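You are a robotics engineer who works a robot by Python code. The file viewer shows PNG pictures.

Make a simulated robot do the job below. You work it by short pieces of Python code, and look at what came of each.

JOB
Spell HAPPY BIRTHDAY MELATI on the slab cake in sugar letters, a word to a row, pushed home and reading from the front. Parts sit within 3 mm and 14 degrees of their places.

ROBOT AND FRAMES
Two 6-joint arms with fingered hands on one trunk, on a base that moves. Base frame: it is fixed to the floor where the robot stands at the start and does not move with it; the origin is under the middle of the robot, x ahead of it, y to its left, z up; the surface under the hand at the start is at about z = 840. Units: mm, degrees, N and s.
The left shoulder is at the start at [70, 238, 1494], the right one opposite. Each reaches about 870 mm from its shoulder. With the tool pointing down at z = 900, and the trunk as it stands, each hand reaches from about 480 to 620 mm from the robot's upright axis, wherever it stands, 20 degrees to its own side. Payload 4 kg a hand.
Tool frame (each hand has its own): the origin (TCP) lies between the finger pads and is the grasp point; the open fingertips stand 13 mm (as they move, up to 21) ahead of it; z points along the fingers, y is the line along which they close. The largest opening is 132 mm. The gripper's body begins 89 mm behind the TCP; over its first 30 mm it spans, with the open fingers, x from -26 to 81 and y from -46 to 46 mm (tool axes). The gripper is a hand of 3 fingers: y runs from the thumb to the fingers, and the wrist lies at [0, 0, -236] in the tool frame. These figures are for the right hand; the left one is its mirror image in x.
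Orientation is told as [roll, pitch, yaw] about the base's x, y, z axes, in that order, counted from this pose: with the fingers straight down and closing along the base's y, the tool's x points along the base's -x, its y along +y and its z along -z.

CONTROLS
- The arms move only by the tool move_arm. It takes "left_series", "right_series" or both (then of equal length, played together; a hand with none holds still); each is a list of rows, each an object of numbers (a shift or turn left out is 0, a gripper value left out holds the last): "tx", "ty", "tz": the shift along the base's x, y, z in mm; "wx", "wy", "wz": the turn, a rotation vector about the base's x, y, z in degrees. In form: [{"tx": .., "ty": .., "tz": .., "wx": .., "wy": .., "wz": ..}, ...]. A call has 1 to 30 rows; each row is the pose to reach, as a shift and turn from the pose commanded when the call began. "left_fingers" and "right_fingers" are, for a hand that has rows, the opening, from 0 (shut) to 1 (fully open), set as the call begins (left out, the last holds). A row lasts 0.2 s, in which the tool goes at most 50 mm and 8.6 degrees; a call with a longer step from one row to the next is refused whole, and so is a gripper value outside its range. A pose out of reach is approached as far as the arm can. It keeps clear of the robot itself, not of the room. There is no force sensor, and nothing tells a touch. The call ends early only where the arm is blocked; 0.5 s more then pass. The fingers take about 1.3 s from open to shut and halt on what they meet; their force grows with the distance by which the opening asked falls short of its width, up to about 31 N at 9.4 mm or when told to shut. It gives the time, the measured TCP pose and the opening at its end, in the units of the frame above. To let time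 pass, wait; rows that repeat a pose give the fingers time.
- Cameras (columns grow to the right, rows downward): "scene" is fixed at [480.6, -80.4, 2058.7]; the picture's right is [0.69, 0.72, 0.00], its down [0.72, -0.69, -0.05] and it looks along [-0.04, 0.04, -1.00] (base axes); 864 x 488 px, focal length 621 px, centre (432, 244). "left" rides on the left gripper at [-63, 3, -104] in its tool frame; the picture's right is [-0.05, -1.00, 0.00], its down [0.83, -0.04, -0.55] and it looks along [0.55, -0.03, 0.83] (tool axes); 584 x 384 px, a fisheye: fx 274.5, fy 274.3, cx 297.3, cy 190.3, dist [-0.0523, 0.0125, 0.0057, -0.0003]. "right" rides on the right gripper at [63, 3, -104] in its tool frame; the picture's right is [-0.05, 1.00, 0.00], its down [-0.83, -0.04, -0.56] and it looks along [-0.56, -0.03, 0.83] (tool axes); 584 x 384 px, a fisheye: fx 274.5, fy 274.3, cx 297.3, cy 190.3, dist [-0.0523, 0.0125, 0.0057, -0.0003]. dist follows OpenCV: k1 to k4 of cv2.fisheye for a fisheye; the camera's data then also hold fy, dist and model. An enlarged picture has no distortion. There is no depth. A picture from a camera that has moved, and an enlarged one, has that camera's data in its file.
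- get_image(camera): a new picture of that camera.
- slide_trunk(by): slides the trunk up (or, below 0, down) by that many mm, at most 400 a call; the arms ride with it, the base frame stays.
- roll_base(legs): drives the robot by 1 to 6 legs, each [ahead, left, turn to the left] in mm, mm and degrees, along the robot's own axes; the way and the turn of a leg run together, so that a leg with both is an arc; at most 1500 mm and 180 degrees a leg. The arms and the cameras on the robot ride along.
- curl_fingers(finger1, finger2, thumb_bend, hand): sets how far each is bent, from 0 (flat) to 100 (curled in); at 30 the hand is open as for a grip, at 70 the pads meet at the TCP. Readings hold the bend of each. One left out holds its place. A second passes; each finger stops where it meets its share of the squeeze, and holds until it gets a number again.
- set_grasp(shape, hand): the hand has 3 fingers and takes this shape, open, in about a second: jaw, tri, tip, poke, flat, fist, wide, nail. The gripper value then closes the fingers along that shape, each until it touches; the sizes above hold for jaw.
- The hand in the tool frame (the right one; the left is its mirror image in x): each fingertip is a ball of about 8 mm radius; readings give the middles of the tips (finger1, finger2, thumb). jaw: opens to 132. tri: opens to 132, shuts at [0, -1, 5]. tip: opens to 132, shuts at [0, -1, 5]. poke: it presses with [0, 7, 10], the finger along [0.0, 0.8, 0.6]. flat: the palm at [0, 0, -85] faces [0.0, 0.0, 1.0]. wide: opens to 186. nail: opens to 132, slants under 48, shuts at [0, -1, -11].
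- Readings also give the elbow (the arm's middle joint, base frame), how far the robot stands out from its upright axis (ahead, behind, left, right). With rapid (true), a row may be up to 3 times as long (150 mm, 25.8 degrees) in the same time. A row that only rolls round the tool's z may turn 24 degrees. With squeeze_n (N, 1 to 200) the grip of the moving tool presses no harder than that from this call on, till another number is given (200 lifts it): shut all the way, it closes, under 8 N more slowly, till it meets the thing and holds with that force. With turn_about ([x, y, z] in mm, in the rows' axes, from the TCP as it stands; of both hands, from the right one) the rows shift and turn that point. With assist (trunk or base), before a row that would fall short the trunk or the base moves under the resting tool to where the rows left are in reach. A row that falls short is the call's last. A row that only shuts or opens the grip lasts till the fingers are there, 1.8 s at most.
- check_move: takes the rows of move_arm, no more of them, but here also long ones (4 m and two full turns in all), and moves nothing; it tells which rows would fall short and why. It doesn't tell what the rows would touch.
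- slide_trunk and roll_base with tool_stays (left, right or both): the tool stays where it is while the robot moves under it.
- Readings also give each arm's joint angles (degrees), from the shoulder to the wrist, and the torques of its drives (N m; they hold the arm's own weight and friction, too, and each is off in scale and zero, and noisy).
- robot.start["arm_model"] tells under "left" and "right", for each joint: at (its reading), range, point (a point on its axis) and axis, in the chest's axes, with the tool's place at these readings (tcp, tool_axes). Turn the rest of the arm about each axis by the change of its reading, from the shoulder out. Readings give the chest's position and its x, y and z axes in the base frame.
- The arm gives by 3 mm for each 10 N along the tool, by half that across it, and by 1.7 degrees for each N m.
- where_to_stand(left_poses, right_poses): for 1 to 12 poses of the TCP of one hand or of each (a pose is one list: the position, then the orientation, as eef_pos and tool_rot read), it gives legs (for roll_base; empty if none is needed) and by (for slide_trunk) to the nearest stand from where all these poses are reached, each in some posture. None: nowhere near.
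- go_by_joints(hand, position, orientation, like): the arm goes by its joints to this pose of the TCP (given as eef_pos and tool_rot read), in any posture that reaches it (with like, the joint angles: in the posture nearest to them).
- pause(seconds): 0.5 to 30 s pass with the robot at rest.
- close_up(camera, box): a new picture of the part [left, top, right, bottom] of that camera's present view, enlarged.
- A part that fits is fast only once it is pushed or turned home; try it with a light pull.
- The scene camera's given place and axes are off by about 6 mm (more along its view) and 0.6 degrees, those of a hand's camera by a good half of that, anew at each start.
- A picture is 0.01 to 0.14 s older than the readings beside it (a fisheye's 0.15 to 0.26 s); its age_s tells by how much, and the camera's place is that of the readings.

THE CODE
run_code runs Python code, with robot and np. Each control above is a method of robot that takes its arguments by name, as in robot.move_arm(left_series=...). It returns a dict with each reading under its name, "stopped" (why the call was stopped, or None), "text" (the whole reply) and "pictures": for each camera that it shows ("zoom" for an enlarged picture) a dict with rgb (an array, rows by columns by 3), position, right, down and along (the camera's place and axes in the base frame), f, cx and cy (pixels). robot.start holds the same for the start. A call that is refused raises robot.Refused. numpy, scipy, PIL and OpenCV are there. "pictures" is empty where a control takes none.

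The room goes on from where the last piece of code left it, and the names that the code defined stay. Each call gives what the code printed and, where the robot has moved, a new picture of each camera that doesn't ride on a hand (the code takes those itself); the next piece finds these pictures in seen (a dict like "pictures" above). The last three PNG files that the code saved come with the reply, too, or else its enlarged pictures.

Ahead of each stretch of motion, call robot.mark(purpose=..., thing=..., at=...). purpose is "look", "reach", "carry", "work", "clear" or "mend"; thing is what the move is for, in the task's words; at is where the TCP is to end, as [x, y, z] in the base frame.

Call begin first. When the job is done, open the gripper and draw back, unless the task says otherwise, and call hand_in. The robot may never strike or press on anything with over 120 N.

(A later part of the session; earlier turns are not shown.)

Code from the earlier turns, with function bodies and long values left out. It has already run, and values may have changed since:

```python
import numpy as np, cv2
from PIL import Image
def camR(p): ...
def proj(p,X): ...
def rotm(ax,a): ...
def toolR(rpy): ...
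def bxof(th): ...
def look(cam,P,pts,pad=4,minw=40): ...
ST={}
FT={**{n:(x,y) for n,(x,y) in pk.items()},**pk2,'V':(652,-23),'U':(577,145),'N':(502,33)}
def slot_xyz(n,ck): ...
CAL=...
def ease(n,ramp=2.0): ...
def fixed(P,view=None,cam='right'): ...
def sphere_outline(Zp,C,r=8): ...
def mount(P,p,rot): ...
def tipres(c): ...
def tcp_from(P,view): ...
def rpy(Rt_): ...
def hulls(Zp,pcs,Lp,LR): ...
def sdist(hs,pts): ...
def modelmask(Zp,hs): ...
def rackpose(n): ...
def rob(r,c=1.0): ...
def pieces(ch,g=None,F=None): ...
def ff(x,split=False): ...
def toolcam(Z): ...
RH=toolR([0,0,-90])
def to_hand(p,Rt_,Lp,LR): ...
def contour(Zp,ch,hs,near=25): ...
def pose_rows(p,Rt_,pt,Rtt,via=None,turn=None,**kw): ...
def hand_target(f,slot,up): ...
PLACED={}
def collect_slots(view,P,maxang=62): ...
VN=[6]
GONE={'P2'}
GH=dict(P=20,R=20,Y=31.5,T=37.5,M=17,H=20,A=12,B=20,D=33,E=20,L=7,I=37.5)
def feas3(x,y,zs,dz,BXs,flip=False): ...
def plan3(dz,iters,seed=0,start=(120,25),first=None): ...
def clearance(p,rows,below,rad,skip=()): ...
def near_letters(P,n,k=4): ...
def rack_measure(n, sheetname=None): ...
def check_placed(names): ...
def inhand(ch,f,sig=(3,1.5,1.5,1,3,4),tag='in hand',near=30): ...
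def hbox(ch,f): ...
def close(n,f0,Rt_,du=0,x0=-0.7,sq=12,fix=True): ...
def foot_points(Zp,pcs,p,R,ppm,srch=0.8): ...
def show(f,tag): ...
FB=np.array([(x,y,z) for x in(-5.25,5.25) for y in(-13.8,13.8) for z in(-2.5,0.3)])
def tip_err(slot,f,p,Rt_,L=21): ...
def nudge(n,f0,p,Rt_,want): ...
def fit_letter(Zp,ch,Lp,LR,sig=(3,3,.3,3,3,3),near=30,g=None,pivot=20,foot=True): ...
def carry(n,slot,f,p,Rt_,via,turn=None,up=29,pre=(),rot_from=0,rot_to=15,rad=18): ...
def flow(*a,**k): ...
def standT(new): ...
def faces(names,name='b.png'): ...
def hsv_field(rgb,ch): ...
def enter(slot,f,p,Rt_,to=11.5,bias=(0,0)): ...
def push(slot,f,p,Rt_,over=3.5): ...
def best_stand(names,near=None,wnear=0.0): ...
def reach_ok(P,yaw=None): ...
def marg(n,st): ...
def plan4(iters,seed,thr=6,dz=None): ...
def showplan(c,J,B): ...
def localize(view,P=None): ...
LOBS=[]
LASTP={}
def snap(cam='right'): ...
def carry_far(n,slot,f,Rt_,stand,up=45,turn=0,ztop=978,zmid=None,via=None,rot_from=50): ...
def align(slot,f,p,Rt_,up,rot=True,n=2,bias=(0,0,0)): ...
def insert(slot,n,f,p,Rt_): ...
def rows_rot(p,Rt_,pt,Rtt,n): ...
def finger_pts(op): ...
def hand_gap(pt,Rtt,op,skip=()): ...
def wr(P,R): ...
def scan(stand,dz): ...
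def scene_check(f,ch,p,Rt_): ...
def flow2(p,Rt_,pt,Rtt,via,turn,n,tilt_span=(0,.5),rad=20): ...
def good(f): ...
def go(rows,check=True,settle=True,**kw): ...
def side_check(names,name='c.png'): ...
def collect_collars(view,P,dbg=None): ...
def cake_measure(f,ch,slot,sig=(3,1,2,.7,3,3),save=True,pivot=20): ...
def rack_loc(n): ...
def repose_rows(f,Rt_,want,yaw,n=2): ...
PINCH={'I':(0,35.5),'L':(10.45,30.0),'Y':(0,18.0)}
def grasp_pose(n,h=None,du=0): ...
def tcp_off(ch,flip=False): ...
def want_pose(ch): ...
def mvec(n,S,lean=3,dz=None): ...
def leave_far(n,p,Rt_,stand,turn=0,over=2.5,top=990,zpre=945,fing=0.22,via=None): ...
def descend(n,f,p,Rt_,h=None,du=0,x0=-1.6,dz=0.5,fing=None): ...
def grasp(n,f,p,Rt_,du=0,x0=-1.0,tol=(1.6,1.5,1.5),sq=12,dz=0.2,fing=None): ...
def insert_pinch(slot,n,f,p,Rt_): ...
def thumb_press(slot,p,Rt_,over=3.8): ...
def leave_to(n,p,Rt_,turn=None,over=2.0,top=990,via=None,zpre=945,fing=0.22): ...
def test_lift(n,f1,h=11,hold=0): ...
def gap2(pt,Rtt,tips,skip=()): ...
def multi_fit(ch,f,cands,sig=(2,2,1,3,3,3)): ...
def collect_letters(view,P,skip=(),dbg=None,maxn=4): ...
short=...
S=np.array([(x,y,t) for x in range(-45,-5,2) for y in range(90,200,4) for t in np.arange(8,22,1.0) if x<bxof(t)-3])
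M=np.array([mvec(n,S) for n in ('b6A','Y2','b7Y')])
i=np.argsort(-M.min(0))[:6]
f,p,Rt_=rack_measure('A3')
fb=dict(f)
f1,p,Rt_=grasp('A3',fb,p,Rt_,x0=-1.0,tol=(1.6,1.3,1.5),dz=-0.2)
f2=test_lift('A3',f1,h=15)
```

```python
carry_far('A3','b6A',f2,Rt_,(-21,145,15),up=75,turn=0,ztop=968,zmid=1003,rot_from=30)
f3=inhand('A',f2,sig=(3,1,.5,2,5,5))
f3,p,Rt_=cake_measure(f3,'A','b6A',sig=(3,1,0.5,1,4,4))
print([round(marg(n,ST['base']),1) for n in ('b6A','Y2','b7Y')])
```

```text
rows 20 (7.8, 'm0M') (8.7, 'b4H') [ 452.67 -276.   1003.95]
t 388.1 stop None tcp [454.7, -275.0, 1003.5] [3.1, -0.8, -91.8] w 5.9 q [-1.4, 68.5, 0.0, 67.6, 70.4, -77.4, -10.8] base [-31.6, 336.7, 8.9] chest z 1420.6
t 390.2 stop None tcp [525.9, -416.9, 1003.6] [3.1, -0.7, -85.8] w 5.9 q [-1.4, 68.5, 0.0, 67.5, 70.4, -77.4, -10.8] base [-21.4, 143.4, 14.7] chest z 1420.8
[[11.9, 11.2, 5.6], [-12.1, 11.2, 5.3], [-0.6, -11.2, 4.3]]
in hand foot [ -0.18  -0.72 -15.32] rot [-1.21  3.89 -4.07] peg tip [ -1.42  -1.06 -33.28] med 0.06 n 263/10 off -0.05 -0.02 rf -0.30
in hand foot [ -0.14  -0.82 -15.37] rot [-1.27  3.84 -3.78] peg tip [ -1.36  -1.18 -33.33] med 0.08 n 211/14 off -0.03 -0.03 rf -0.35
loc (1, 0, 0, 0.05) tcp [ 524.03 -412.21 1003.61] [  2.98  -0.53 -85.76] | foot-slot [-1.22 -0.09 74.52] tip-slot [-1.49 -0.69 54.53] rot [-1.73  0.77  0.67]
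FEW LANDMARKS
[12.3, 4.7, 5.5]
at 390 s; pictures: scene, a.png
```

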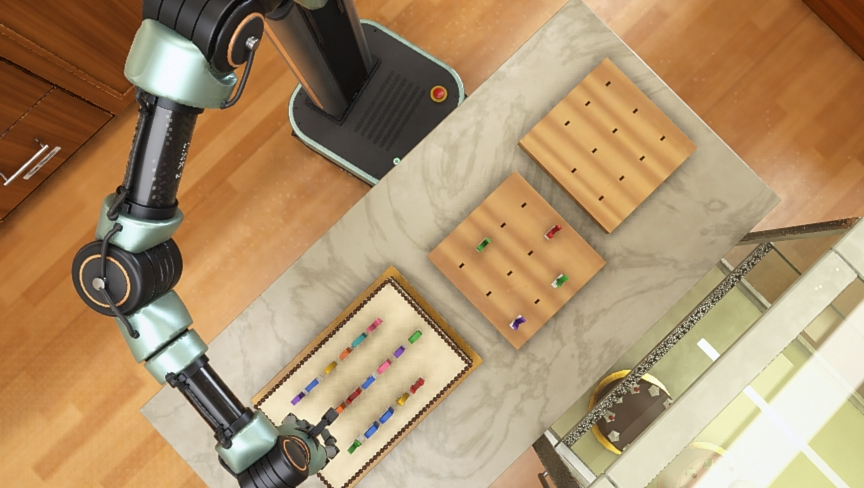

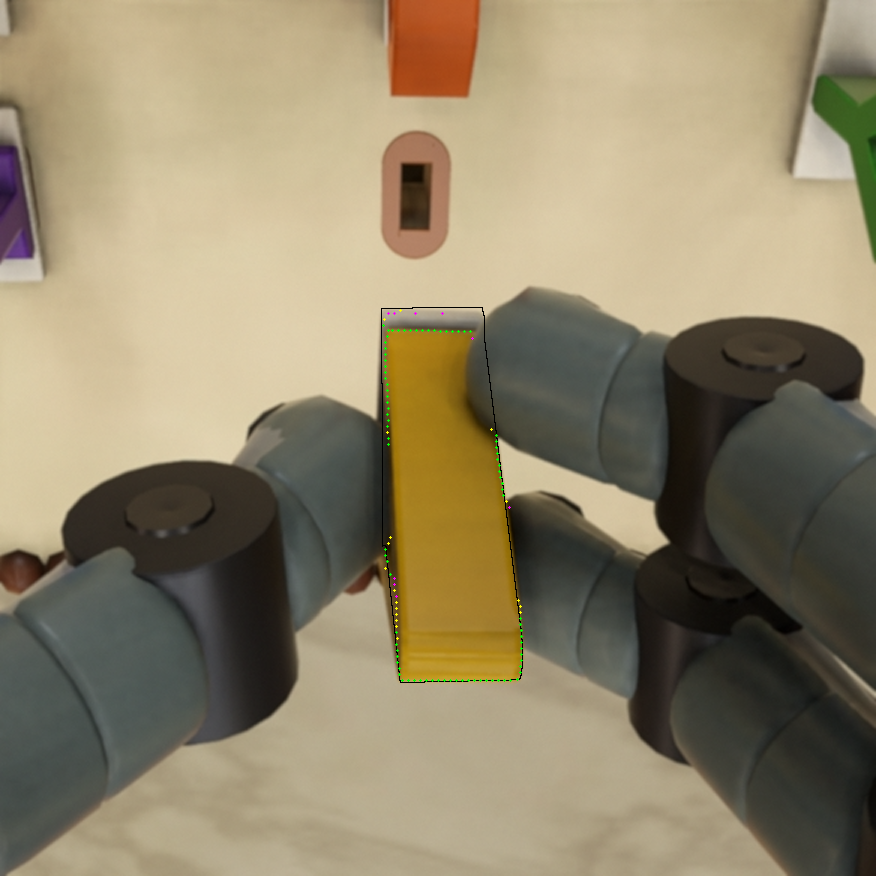

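```python
def collect_letters(view,P,skip=(),dbg=None,maxn=4):
    q=localize(view); Pf=fixed(P,view) if q[0]+q[2] else fixed(P); vw=view if q[0]+q[2] else None; cand=[]
    for n in PLACED:
        if n in skip or n[-1]=='P': continue
        Lp=slot_xyz(n,CAL['ck'])+[0,0,2.0]; uv=proj(Pf,Lp+[0,0,15]); d=np.linalg.norm(Lp-Pf['position'])
        if 40<uv[0]<544 and 22<uv[1]<340 and d<290: cand.append((d+(0 if uv[1]<150 else 100),n,Lp))
    k=0
    for _,n,Lp in sorted(cand)[:9]:
        Z0=look('right',Pf,np.vstack(pieces(n[-1])+[FB])+Lp,pad=12); Z=fixed(Z0,vw) if vw else fixed(Z0)
        try: g=fit_letter(Z,n[-1],Lp,rotm([0,0,1],CAL['ck'][3]),sig=(3,3,.05,.2,.2,2),near=60)
        except Exception: continue
        if dbg is not None: print(n,g['x'][:6],g['n'],g['nf'],round(g['med'],2))
        if g['n']<190 or g['med']>0.09 or np.abs(g['x'][:2]).max()>(2.5 if vw else 7): continue
        X=Lp+[0,0,20]; dd=X+np.r_[g['x'][:2],0]-Z['position']; LOBS.append((view,P['position'].copy(),camR(P),camR(Z).T@dd/np.linalg.norm(dd),X,0.4 if g['n']>280 else 0.6)); k+=1
        if k>=maxn: break
collect_letters(f'R{VN[0]:03d}',LASTP['P'],dbg=1)
f3,p,Rt_=cake_measure(f3,'A','b6A',sig=(3,1,0.4,1,3,3))
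pt,Rtt=hand_target(f3,'b6A',-1); print(rpy(Rtt),hand_gap(pt,Rtt,11),hand_gap(pt,Rtt,23))
```

```text
b5D [ 0.03 -0.66 -0.   -0.12  0.02 -0.19] 429 48 0.07
m3A [-0.14 -0.77 -0.01  0.11 -0.11 -1.69] 400 114 0.07
m4T [ 0.6  -0.27 -0.01  0.02  0.3  -0.49] 402 216 0.04
m5I [ 0.09 -0.5   0.    0.23  0.17  0.84] 456 187 0.07
in hand foot [ -0.14  -0.82 -15.41] rot [-1.22  3.85 -3.81] peg tip [ -1.36  -1.16 -33.36] med 0.08 n 211/14 off -0.03 -0.03 rf -0.33
loc (1, 0, 4, 0.58) tcp [ 523.99 -411.94 1004.15] [  2.99  -0.57 -85.82] | foot-slot [-1.26  0.17 75.03] tip-slot [-1.52 -0.43 55.04] rot [-1.72  0.77  0.58]
[  3.89   1.09 -86.39] {'cake': 4.2, 'h4Y': 19.6, 'b5D': 4.1, 'm5I': 9.3} {'cake': 3.4, 'h4Y': 13.5, 'b5D': 11.5, 'm5I': 4.3}
at 390 s; pictures: a.png
```

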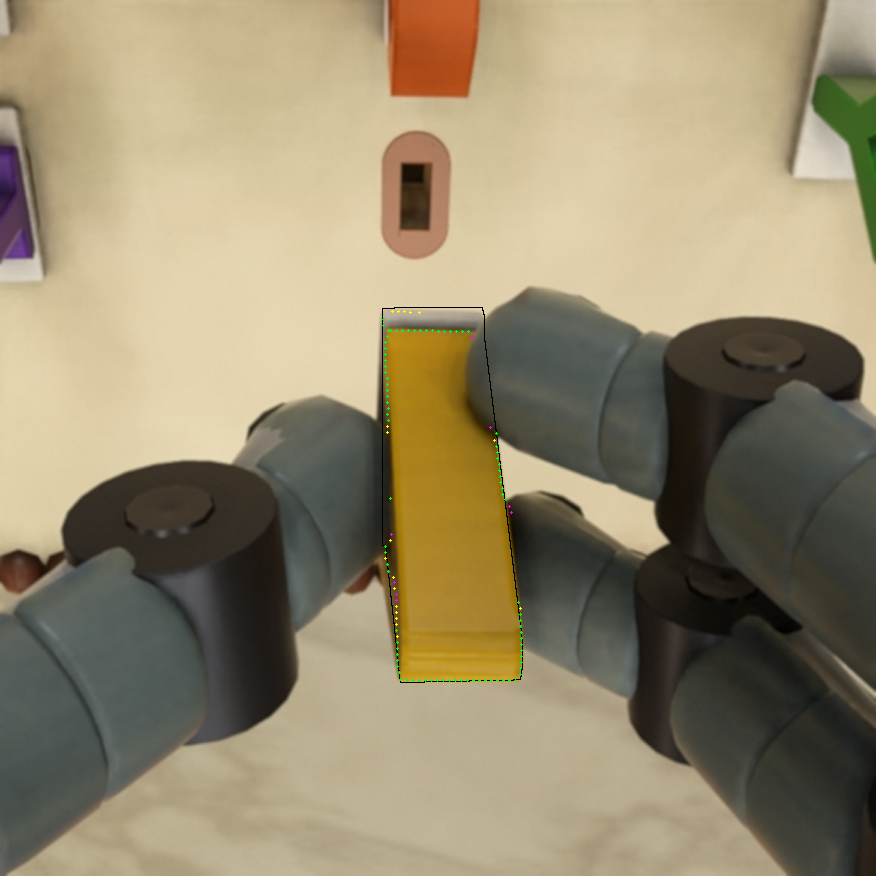

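```python
ok,f,p,Rt_,short=insert('b6A','A3',f3,p,Rt_)
side_check(['b6A','b5D','m5I','h4Y'])
```

```text
t 391.7 stop None tcp [524.9, -414.5, 953.4] [4.0, 0.7, -86.5] w 5.9 q [3.7, 60.5, 0.0, 59.2, 64.2, -74.9, -16.4] base [-21.4, 143.4, 14.7] chest z 1420.9
[[11.9, 11.2, 5.6], [-12.1, 11.2, 5.3], [-0.6, -11.2, 4.3]]
in hand foot [ -0.1   -0.96 -15.48] rot [-1.3   3.84 -3.91] peg tip [ -1.32  -1.33 -33.43] med 0.07 n 210/31 off -0.05 0.01 rf 0.09
loc (0, 0, 5, 0.62) tcp [ 524.73 -412.82  954.78] [  4.01   0.71 -86.54] | foot-slot [-0.17 -0.43 25.59] tip-slot [-0.12 -0.59  5.59] rot [-0.45 -0.17 -0.25]
t 393.1 stop None tcp [524.9, -414.9, 939.5] [4.0, 0.7, -86.5] w 5.9 q [5.4, 58.4, 0.0, 56.8, 62.0, -74.4, -17.9] base [-21.4, 143.4, 14.7] chest z 1420.9
[[11.9, 11.2, 5.6], [-12.1, 11.2, 5.3], [-0.6, -11.2, 4.3]] [5.63, 10.44, -0.7, 1.77, -0.05, -0.1, -0.03]
in hand foot [  0.09  -1.42 -15.71] rot [-2.11  3.17 -3.44] peg tip [ -0.93  -2.05 -33.67] med 0.09 n 263/22 off -0.02 0.02 rf 0.08
loc (0, 0, 5, 0.57) tcp [ 524.94 -411.4   940.49] [  4.04   0.71 -86.5 ] | foot-slot [ 0.31  0.51 11.08] tip-slot [ 0.62  0.07 -8.91] rot [-1.26 -0.89  0.23]
asked [0.12 0.57] -14.091537639035892 moved [  0.21   1.42 -14.29]
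t 394.7 stop None tcp [525.1, -414.7, 926.3] [4.1, 0.6, -86.5] w 6.3 q [7.2, 56.3, 0.0, 53.9, 60.0, -73.3, -19.7] base [-21.4, 143.4, 14.7] chest z 1422.0
[[11.9, 11.2, 5.6], [-11.1, 9.8, 5.2], [-0.4, -10.1, 4.0]] [3.93, 9.04, -0.68, 2.15, 0.1, -0.12, 0.05]
in hand foot [  2.18  -1.12 -13.75] rot [-1.48  0.66  5.1 ] peg tip [  2.    -1.6  -31.74] med 0.10 n 285/3 off 0.08 0.01 rf 0.18
loc (0, 0, 5, 0.45) tcp [ 525.03 -412.53  927.17] [  4.1    0.5  -86.52] | foot-slot [ 2.49 -0.26 -0.13] tip-slot [  3.73  -0.54 -20.09] rot [-1.05 -3.5   8.75]
moved [  0.09  -1.13 -13.32] short 2.2548976754551404
HOME
b6A offset [ 0.18  0.03  0.53 -0.23 -1.03  1.51] 579 11 0.08
b5D offset [ 0.15 -0.51 -0.76 -0.53  0.33  0.04] 528 59 0.05
m5I offset [-0.02  0.1   0.77 -0.17  0.08  1.07] 456 163 0.11
h4Y offset [-0.21 -0.33  0.21 -0.2   0.26 -1.46] 518 143 0.08
at 395 s; pictures: scene, a.png, c.png
```

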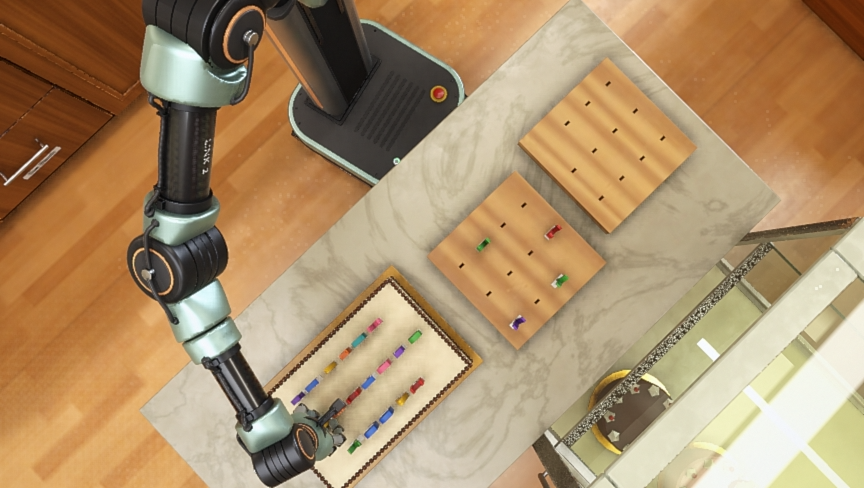

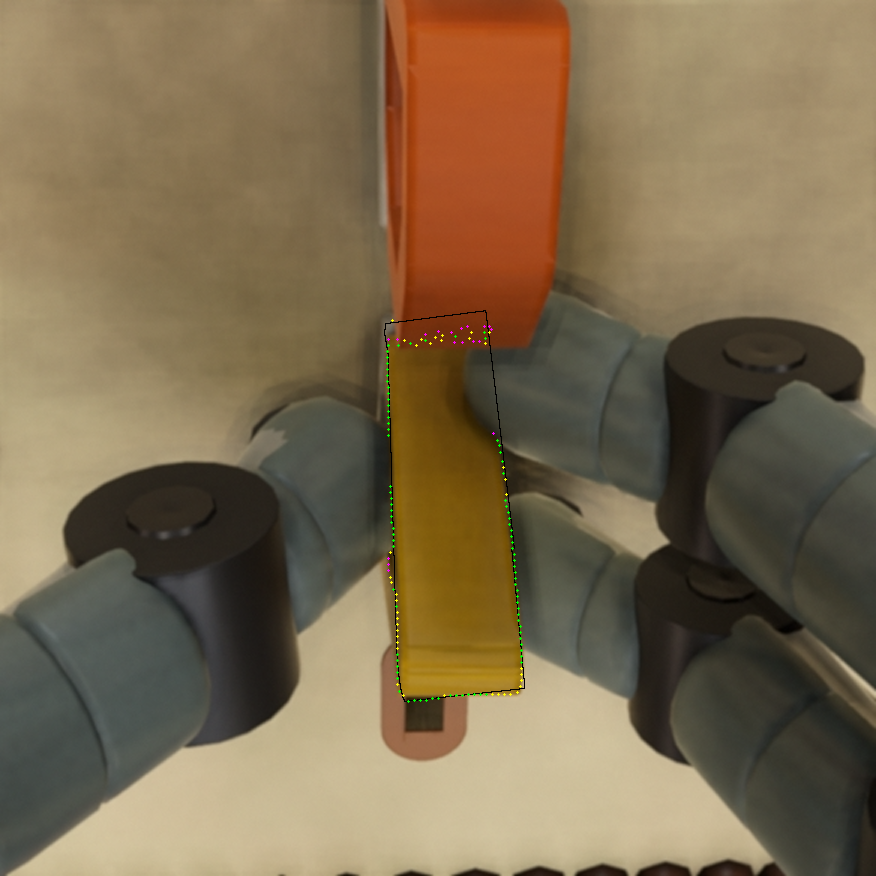

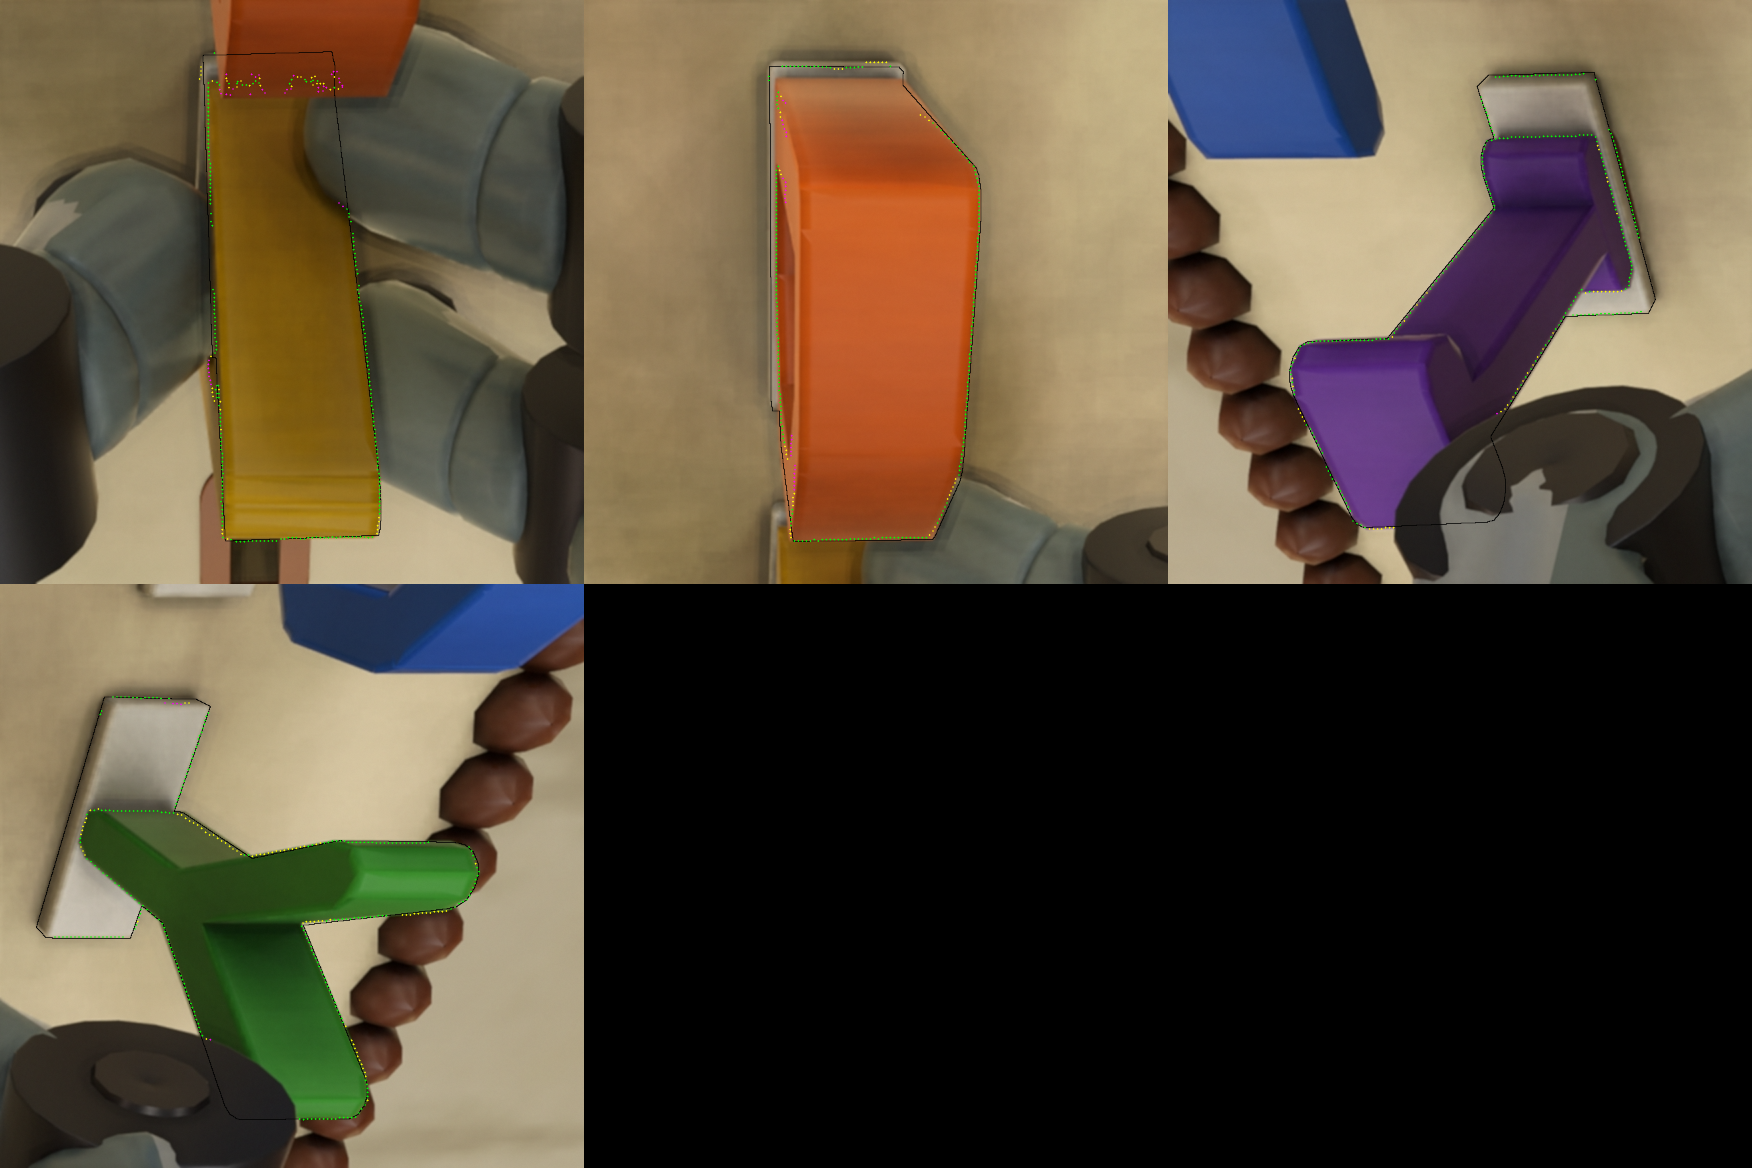

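```python
print({n:CAL['ft'][n].round() for n in FT if n not in GONE})
pt,Rtt=grasp_pose('Y2'); print(pt,rpy(Rtt))
for z in (pt[2],945):
    pp=pt.copy(); pp[2]=z; print(robot.check_move(right_series=flow(p-[0,0,short],Rt_,pp,Rtt,via=[[p[0],p[1],1000]],turn=145))['text'][:250])
```

```text
{'Y2': array([643.,  77.]), 'V': array([643., -34.]), 'U': array([568., 133.]), 'N': array([494.,  22.])}
[645.33  82.58 897.09] [ 0.  0. 59.]
every row is in reach
right fingertips at the last pose, as now bent (base frame): [[629.0, 76.0, 891.0], [643.0, 95.0, 891.0], [654.0, 75.0, 892.0]]
every row is in reach
right fingertips at the last pose, as now bent (base frame): [[629.0, 76.0, 939.0], [643.0, 95.0, 939.0], [654.0, 75.0, 940.0]]
at 395 s; pictures: scene
```

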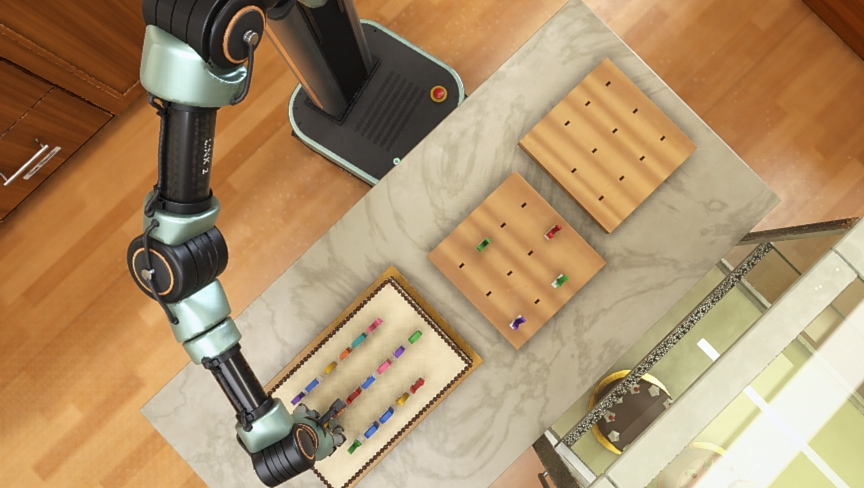

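```python
r=leave_to('Y2',p,Rt_,turn=145,over=short,fing=0.2,via=[[p[0],p[1],997],[590,-150,990],[632,25,975]])
f,p,Rt_=rack_measure('Y2')
check_placed(['b5D','b6A'])
```

```text
rows 24 (17.0, 'Y2')
t 400.8 stop None tcp [645.8, 80.4, 944.9] [-0.1, 0.7, 58.8] w 27.4 q [43.9, -0.7, 0.0, 46.2, -1.0, -90.3, -133.8] base [-21.4, 143.4, 14.7] chest z 1421.0
rack foot [  1.01   2.34 -71.23] rot [-0.76 -0.02 31.18] peg tip [  1.08   2.12 -89.23] med 0.03 n 382/196 off -0.04 0.08 rf 0.01
loc (0, 7, 0, 0.41) [-1.11  0.34  0.41  0.    0.02 -0.04] tcp [645.3   79.97 944.26] [-0.12  0.67 58.89] fit shift [ 0.01 -0.26  0.17 -0.05 -0.1   0.07]
b5D [-0.04 -0.24 -0.   -0.69 -0.62 -0.16 -0.07 -0.  ] 91 0.09
b6A [-0.03 -0.51  0.   -0.19 -0.52 -1.57 -0.05 -0.01] 93 0.06
at 401 s; pictures: scene, a.png, b.png
```

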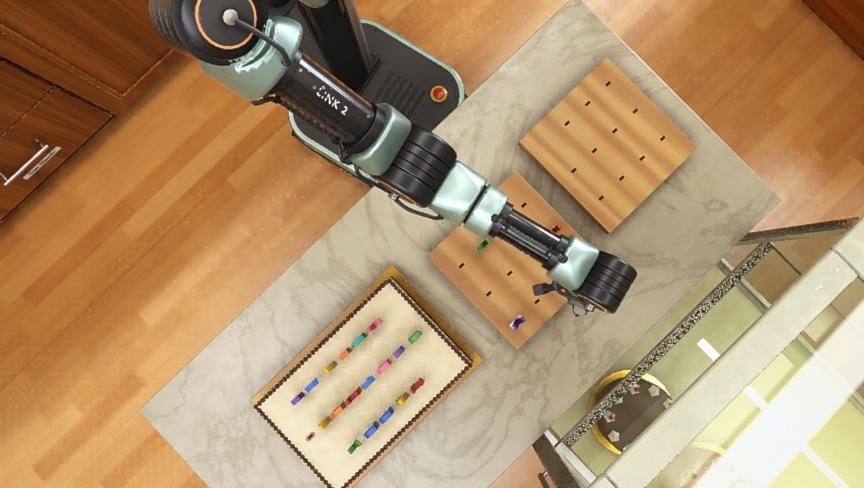

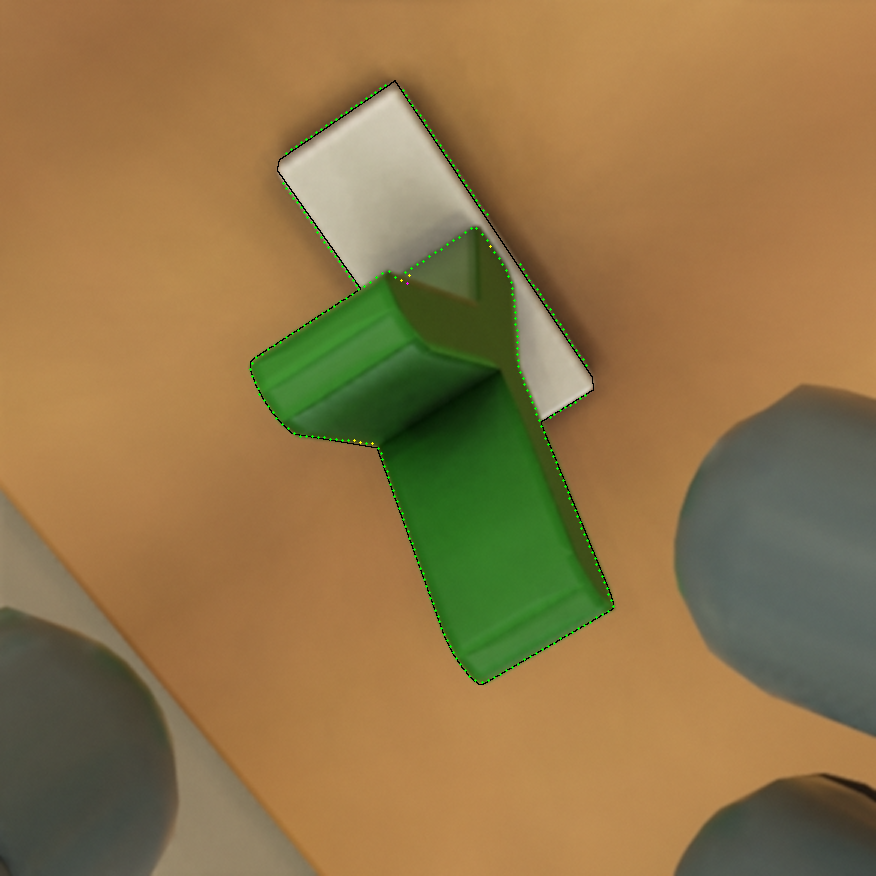

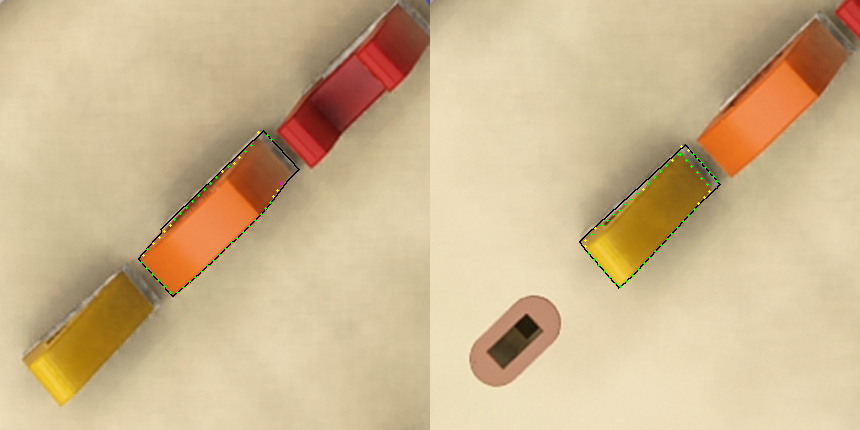

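```python
PINCH['Y']=(0,20.3); GH['Y']=20.3
f1,p,Rt_=grasp('Y2',f,p,Rt_,tol=(1.5,1.0,1.6),dz=0)
f2=test_lift('Y2',f1,h=15,hold=1)
print(f2['p']+f2['R']@[0,*PINCH['Y']])
```

```text
t 402.5 stop None tcp [645.9, 83.7, 898.2] [-0.1, 0.7, 58.8] w 27.4 q [47.6, -1.0, 0.0, 30.9, -1.2, -78.7, -133.3] base [-21.4, 143.4, 14.7] chest z 1421.0
rack foot [ -0.45   5.54 -24.81] rot [-0.72 -0.16 31.44] peg tip [ -0.35   5.34 -42.81] med 0.04 n 443/217 off -0.09 0.06 rf 0.03
loc (0, 4, 0, 0.11) [-0.21  0.38 -0.08 -0.01  0.   -0.01] tcp [645.53  82.96 897.87] [-0.11  0.76 58.86] fit shift [-0.05 -0.29  0.25  0.11 -0.23  0.31]
off [-0.03  0.1   0.19]
t 403.7 stop None tcp [646.0, 83.7, 898.3] [-0.1, 0.7, 58.8] w 7.9 q [47.6, -1.0, 0.0, 30.9, -1.2, -78.7, -133.3] base [-21.4, 143.4, 14.7] chest z 1421.0
[[12.1, 10.8, 3.9], [-12.1, 20.6, 4.9], [0.1, -9.9, 4.9]]
shut foot [  0.05   5.81 -24.8 ] rot [-0.99 -0.13 33.21] peg tip [  0.18   5.52 -42.8 ] med 0.08 n 243/128 off -0.08 0.05 rf 0.03
t 405.0 stop None tcp [644.4, 82.5, 912.4] [-0.1, 0.7, 58.8] w 7.3 q [45.9, -1.0, 0.0, 36.8, -1.2, -83.0, -133.4] base [-21.4, 143.4, 14.7] chest z 1421.0
[[12.4, 11.7, 5.1], [-12.1, 20.6, 4.9], [-0.6, -6.5, 3.9]]
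half out foot [  1.31   4.96 -24.58] rot [-1.85  4.81 35.25] peg tip [  0.07   3.96 -42.51] med 0.11 n 223/121 off -0.06 0.04 rf 0.03
[ 2.71  6.08 -4.36]
at 405 s; pictures: scene, a.png, b.png
```

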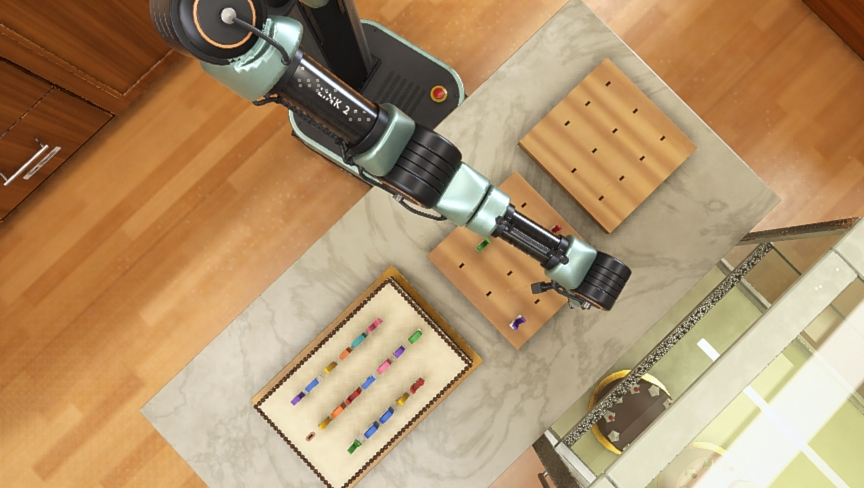

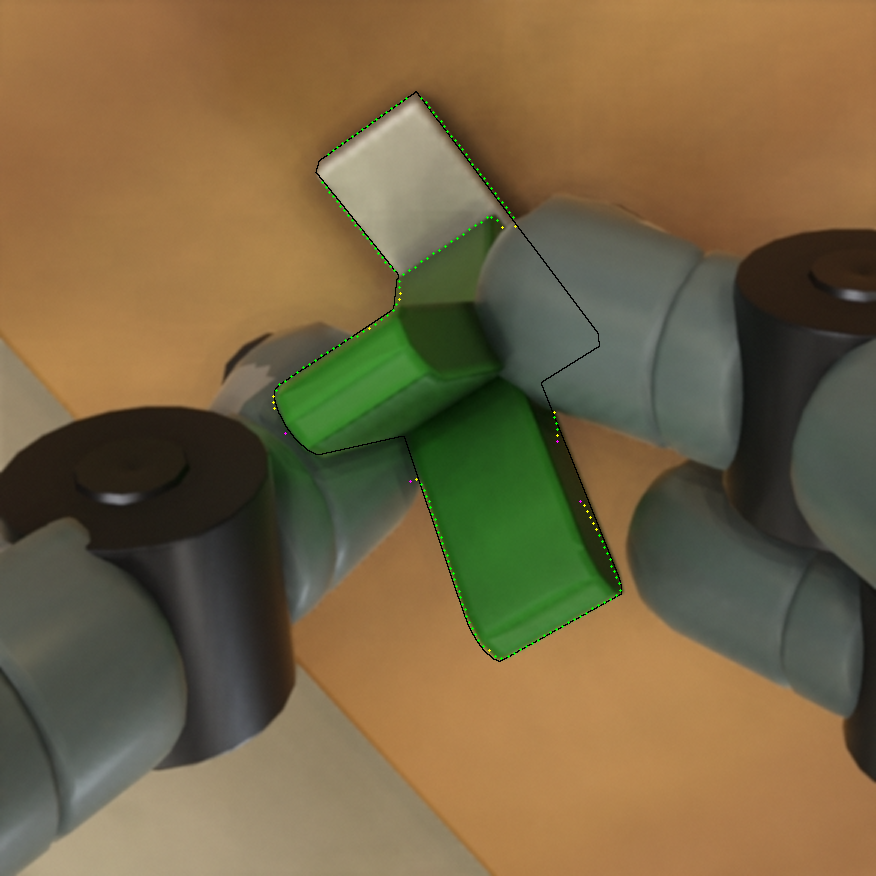

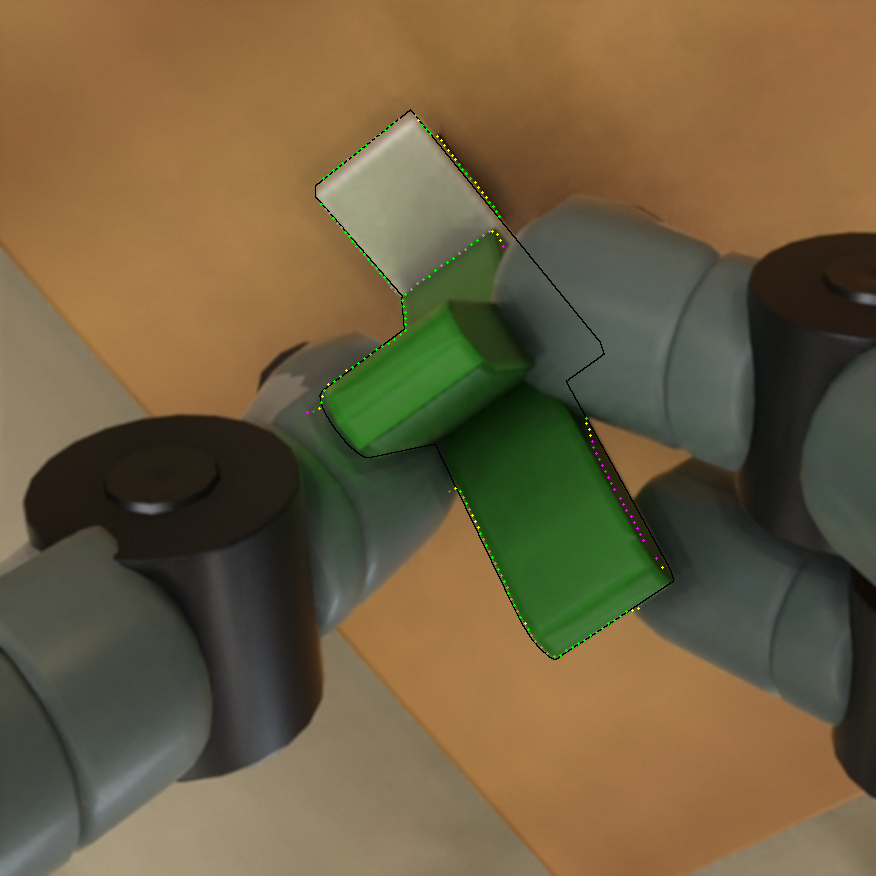

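```python
pc=ST['p'].copy(); pt,Rtt=hand_target(f2,'b7Y',-1); tipsY=[(12,12,5),(-12,21,5),(0,-7,4)]; print(pt,rpy(Rtt),gap2(pt,Rtt,tipsY))
carry('Y2','b7Y',f2,pc,toolR(ST['rot']),[[pc[0],pc[1],965],[600,-90,1012],[None,None,1014]],turn=-180,up=36,rot_from=16,rot_to=25,rad=14)
f3=inhand('Y',f2,sig=(3,1,.5,3,5,4)); Image.fromarray(f3['im']).save('b.png')
f3,p,Rt_=cake_measure(f3,'Y','b7Y',sig=(3,1,0.4,1,3,3))
```

```text
[ 519.68 -454.23  936.86] [   3.97    3.17 -125.41] {'cake': 13.2, 'm5I': 18.4, 'b6A': 15.7}
rows 27 clear letter (6.2, 'b6A') fingers (41.2, 'b6A')
t 411.5 stop None tcp [521.1, -454.5, 973.9] [4.1, 2.7, -124.9] w 7.5 q [3.8, 64.2, 0.0, 55.0, 67.8, -74.0, 17.6] base [-21.4, 143.4, 14.7] chest z 1421.5
[[12.4, 11.7, 5.1], [-12.1, 20.6, 4.9], [-0.6, -6.5, 3.9]]
in hand foot [  1.51   4.77 -24.48] rot [-2.76  5.34 32.81] peg tip [  0.17   3.49 -42.38] med 0.07 n 200/90 off -0.05 -0.02 rf -0.01
in hand foot [  1.49   4.76 -24.44] rot [-2.87  5.54 32.22] peg tip [  0.09   3.43 -42.33] med 0.09 n 154/72 off -0.04 -0.04 rf -0.04
loc (0, 0, 5, 0.55) tcp [ 520.5  -452.35  974.43] [   4.      2.61 -125.  ] | foot-slot [ 0.62  1.4  36.66] tip-slot [ 0.16  1.03 16.67] rot [-1.1   1.29 -2.64]
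at 412 s; pictures: scene, b.png, a.png
```

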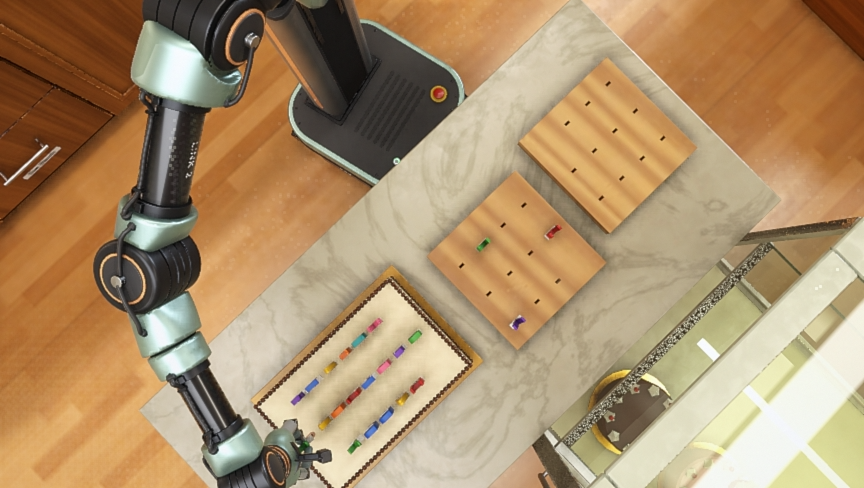

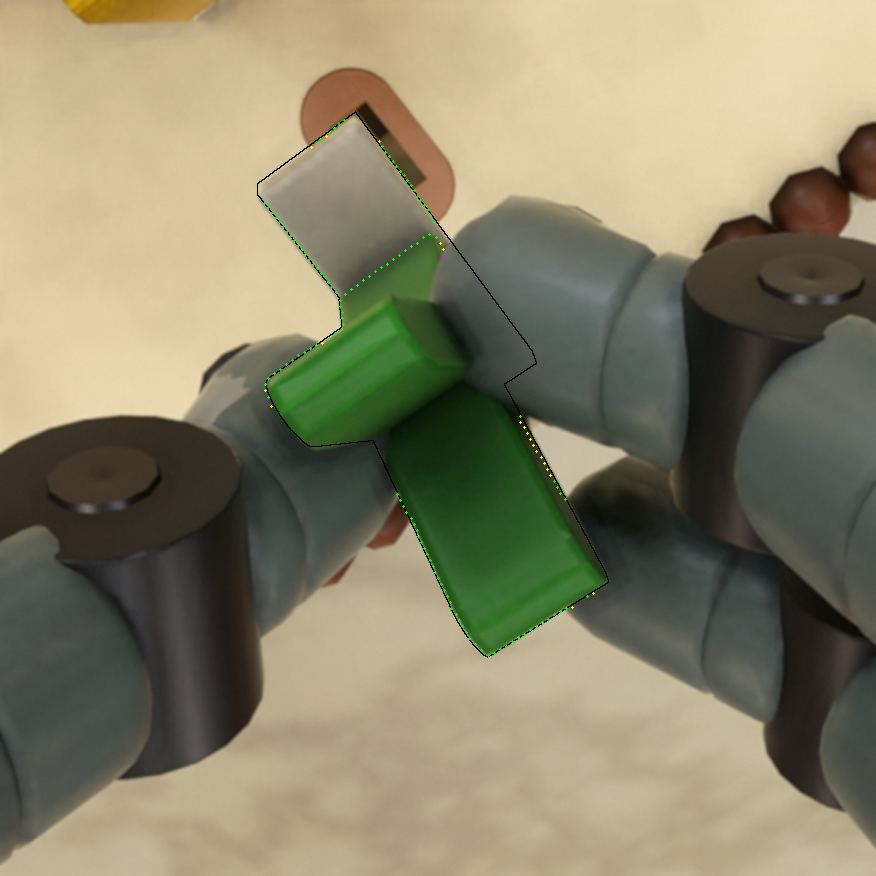

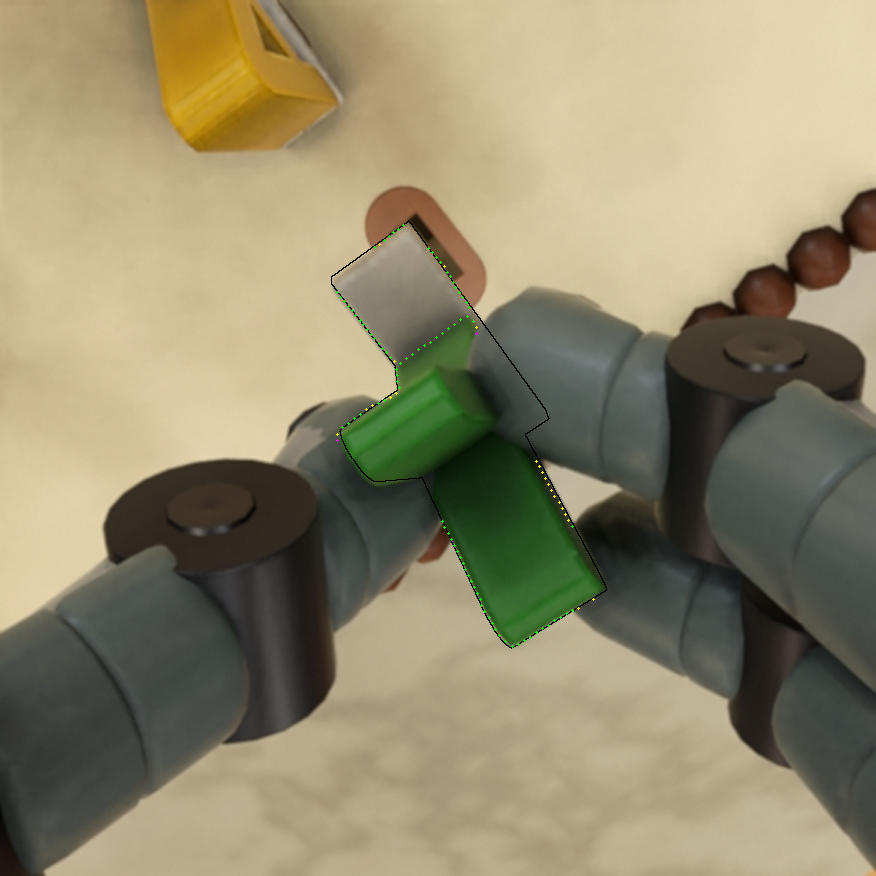

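```python
ok,f,p,Rt_=insert_pinch('b7Y','Y2',f3,p,Rt_)
print(ok); side_check(['b7Y','b6A','b5D','h4Y','m5I','h3P'])
```

```text
t 412.7 stop None tcp [519.9, -456.2, 961.6] [4.2, 4.5, -122.4] w 7.5 q [4.5, 63.0, 0.0, 51.8, 69.2, -72.3, 11.8] base [-21.4, 143.4, 14.7] chest z 1421.5
[[12.4, 11.7, 5.1], [-12.1, 20.6, 4.9], [-0.6, -6.5, 3.9]]
in hand foot [  1.6    4.69 -24.42] rot [-3.01  5.34 32.6 ] peg tip [  0.27   3.34 -42.32] med 0.07 n 154/81 off -0.05 0.01 rf 0.03
loc (0, 0, 4, 0.41) tcp [ 519.86 -452.99  961.72] [   4.16    4.59 -122.38] | foot-slot [ 0.47  1.64 24.2 ] tip-slot [0.5  1.73 4.2 ] rot [ 0.26 -0.08  0.34]
t 414.3 stop None tcp [520.2, -458.1, 948.4] [4.2, 4.5, -122.4] w 7.4 q [6.6, 61.0, 0.0, 48.8, 67.1, -71.7, 9.8] base [-21.4, 143.4, 14.7] chest z 1421.5
[[12.4, 11.7, 5.1], [-12.1, 20.6, 4.9], [-0.6, -6.5, 3.9]] [5.51, 11.14, -0.53, 1.7, -0.08, -0.06, 0.03]
in hand foot [  1.65   5.23 -24.33] rot [-1.81  5.11 31.82] peg tip [  0.28   4.25 -42.26] med 0.07 n 164/89 off -0.03 0.03 rf 0.01
loc (0, 0, 4, 0.5) tcp [ 518.59 -455.57  949.01] [   4.2     4.6  -122.35] | foot-slot [-0.44 -0.46 11.62] tip-slot [-0.21  0.01 -8.37] rot [ 1.36 -0.65 -0.37]
asked [-0.5  -1.72] -12.702605557518268 moved [ -1.27  -2.58 -12.72]
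t 415.6 stop None tcp [519.2, -456.4, 935.6] [4.3, 4.5, -122.4] w 7.0 q [8.5, 59.1, 0.0, 46.1, 65.1, -70.9, 8.1] base [-21.4, 143.4, 14.7] chest z 1421.2
[[12.4, 11.7, 5.1], [-12.1, 20.6, 4.9], [-0.6, -6.5, 3.9]] [5.0, 10.3, -0.6, 1.33, -0.18, -0.13, 0.08]
in hand foot [  2.03   4.38 -24.15] rot [-3.34  4.92 33.4 ] peg tip [  0.87   2.96 -42.05] med 0.11 n 171/95 off -0.04 0.01 rf 0.04
loc (0, 0, 4, 0.41) tcp [ 519.03 -454.25  937.06] [   4.31    4.5  -122.37] | foot-slot [-0.14 -0.22 -0.19] tip-slot [  0.03  -0.34 -20.19] rot [-0.37 -0.48  1.11]
moved [  0.44   1.32 -11.95] short 1.4694952972068223
up -0.18918942374239123
True
b7Y offset [-0.32  0.09  1.05 -0.22 -0.24  0.67] 311 146 0.08
b6A offset [-0.28 -0.38 -0.74  0.03 -0.52 -2.21] 492 117 0.05
b5D offset [-0.13  0.09 -0.36  0.5   0.12  0.17] 481 76 0.05
m5I offset [ 0.69 -0.28  1.54 -0.13  0.32  1.44] 531 218 0.1
at 416 s; pictures: scene, a.png, c.png
```

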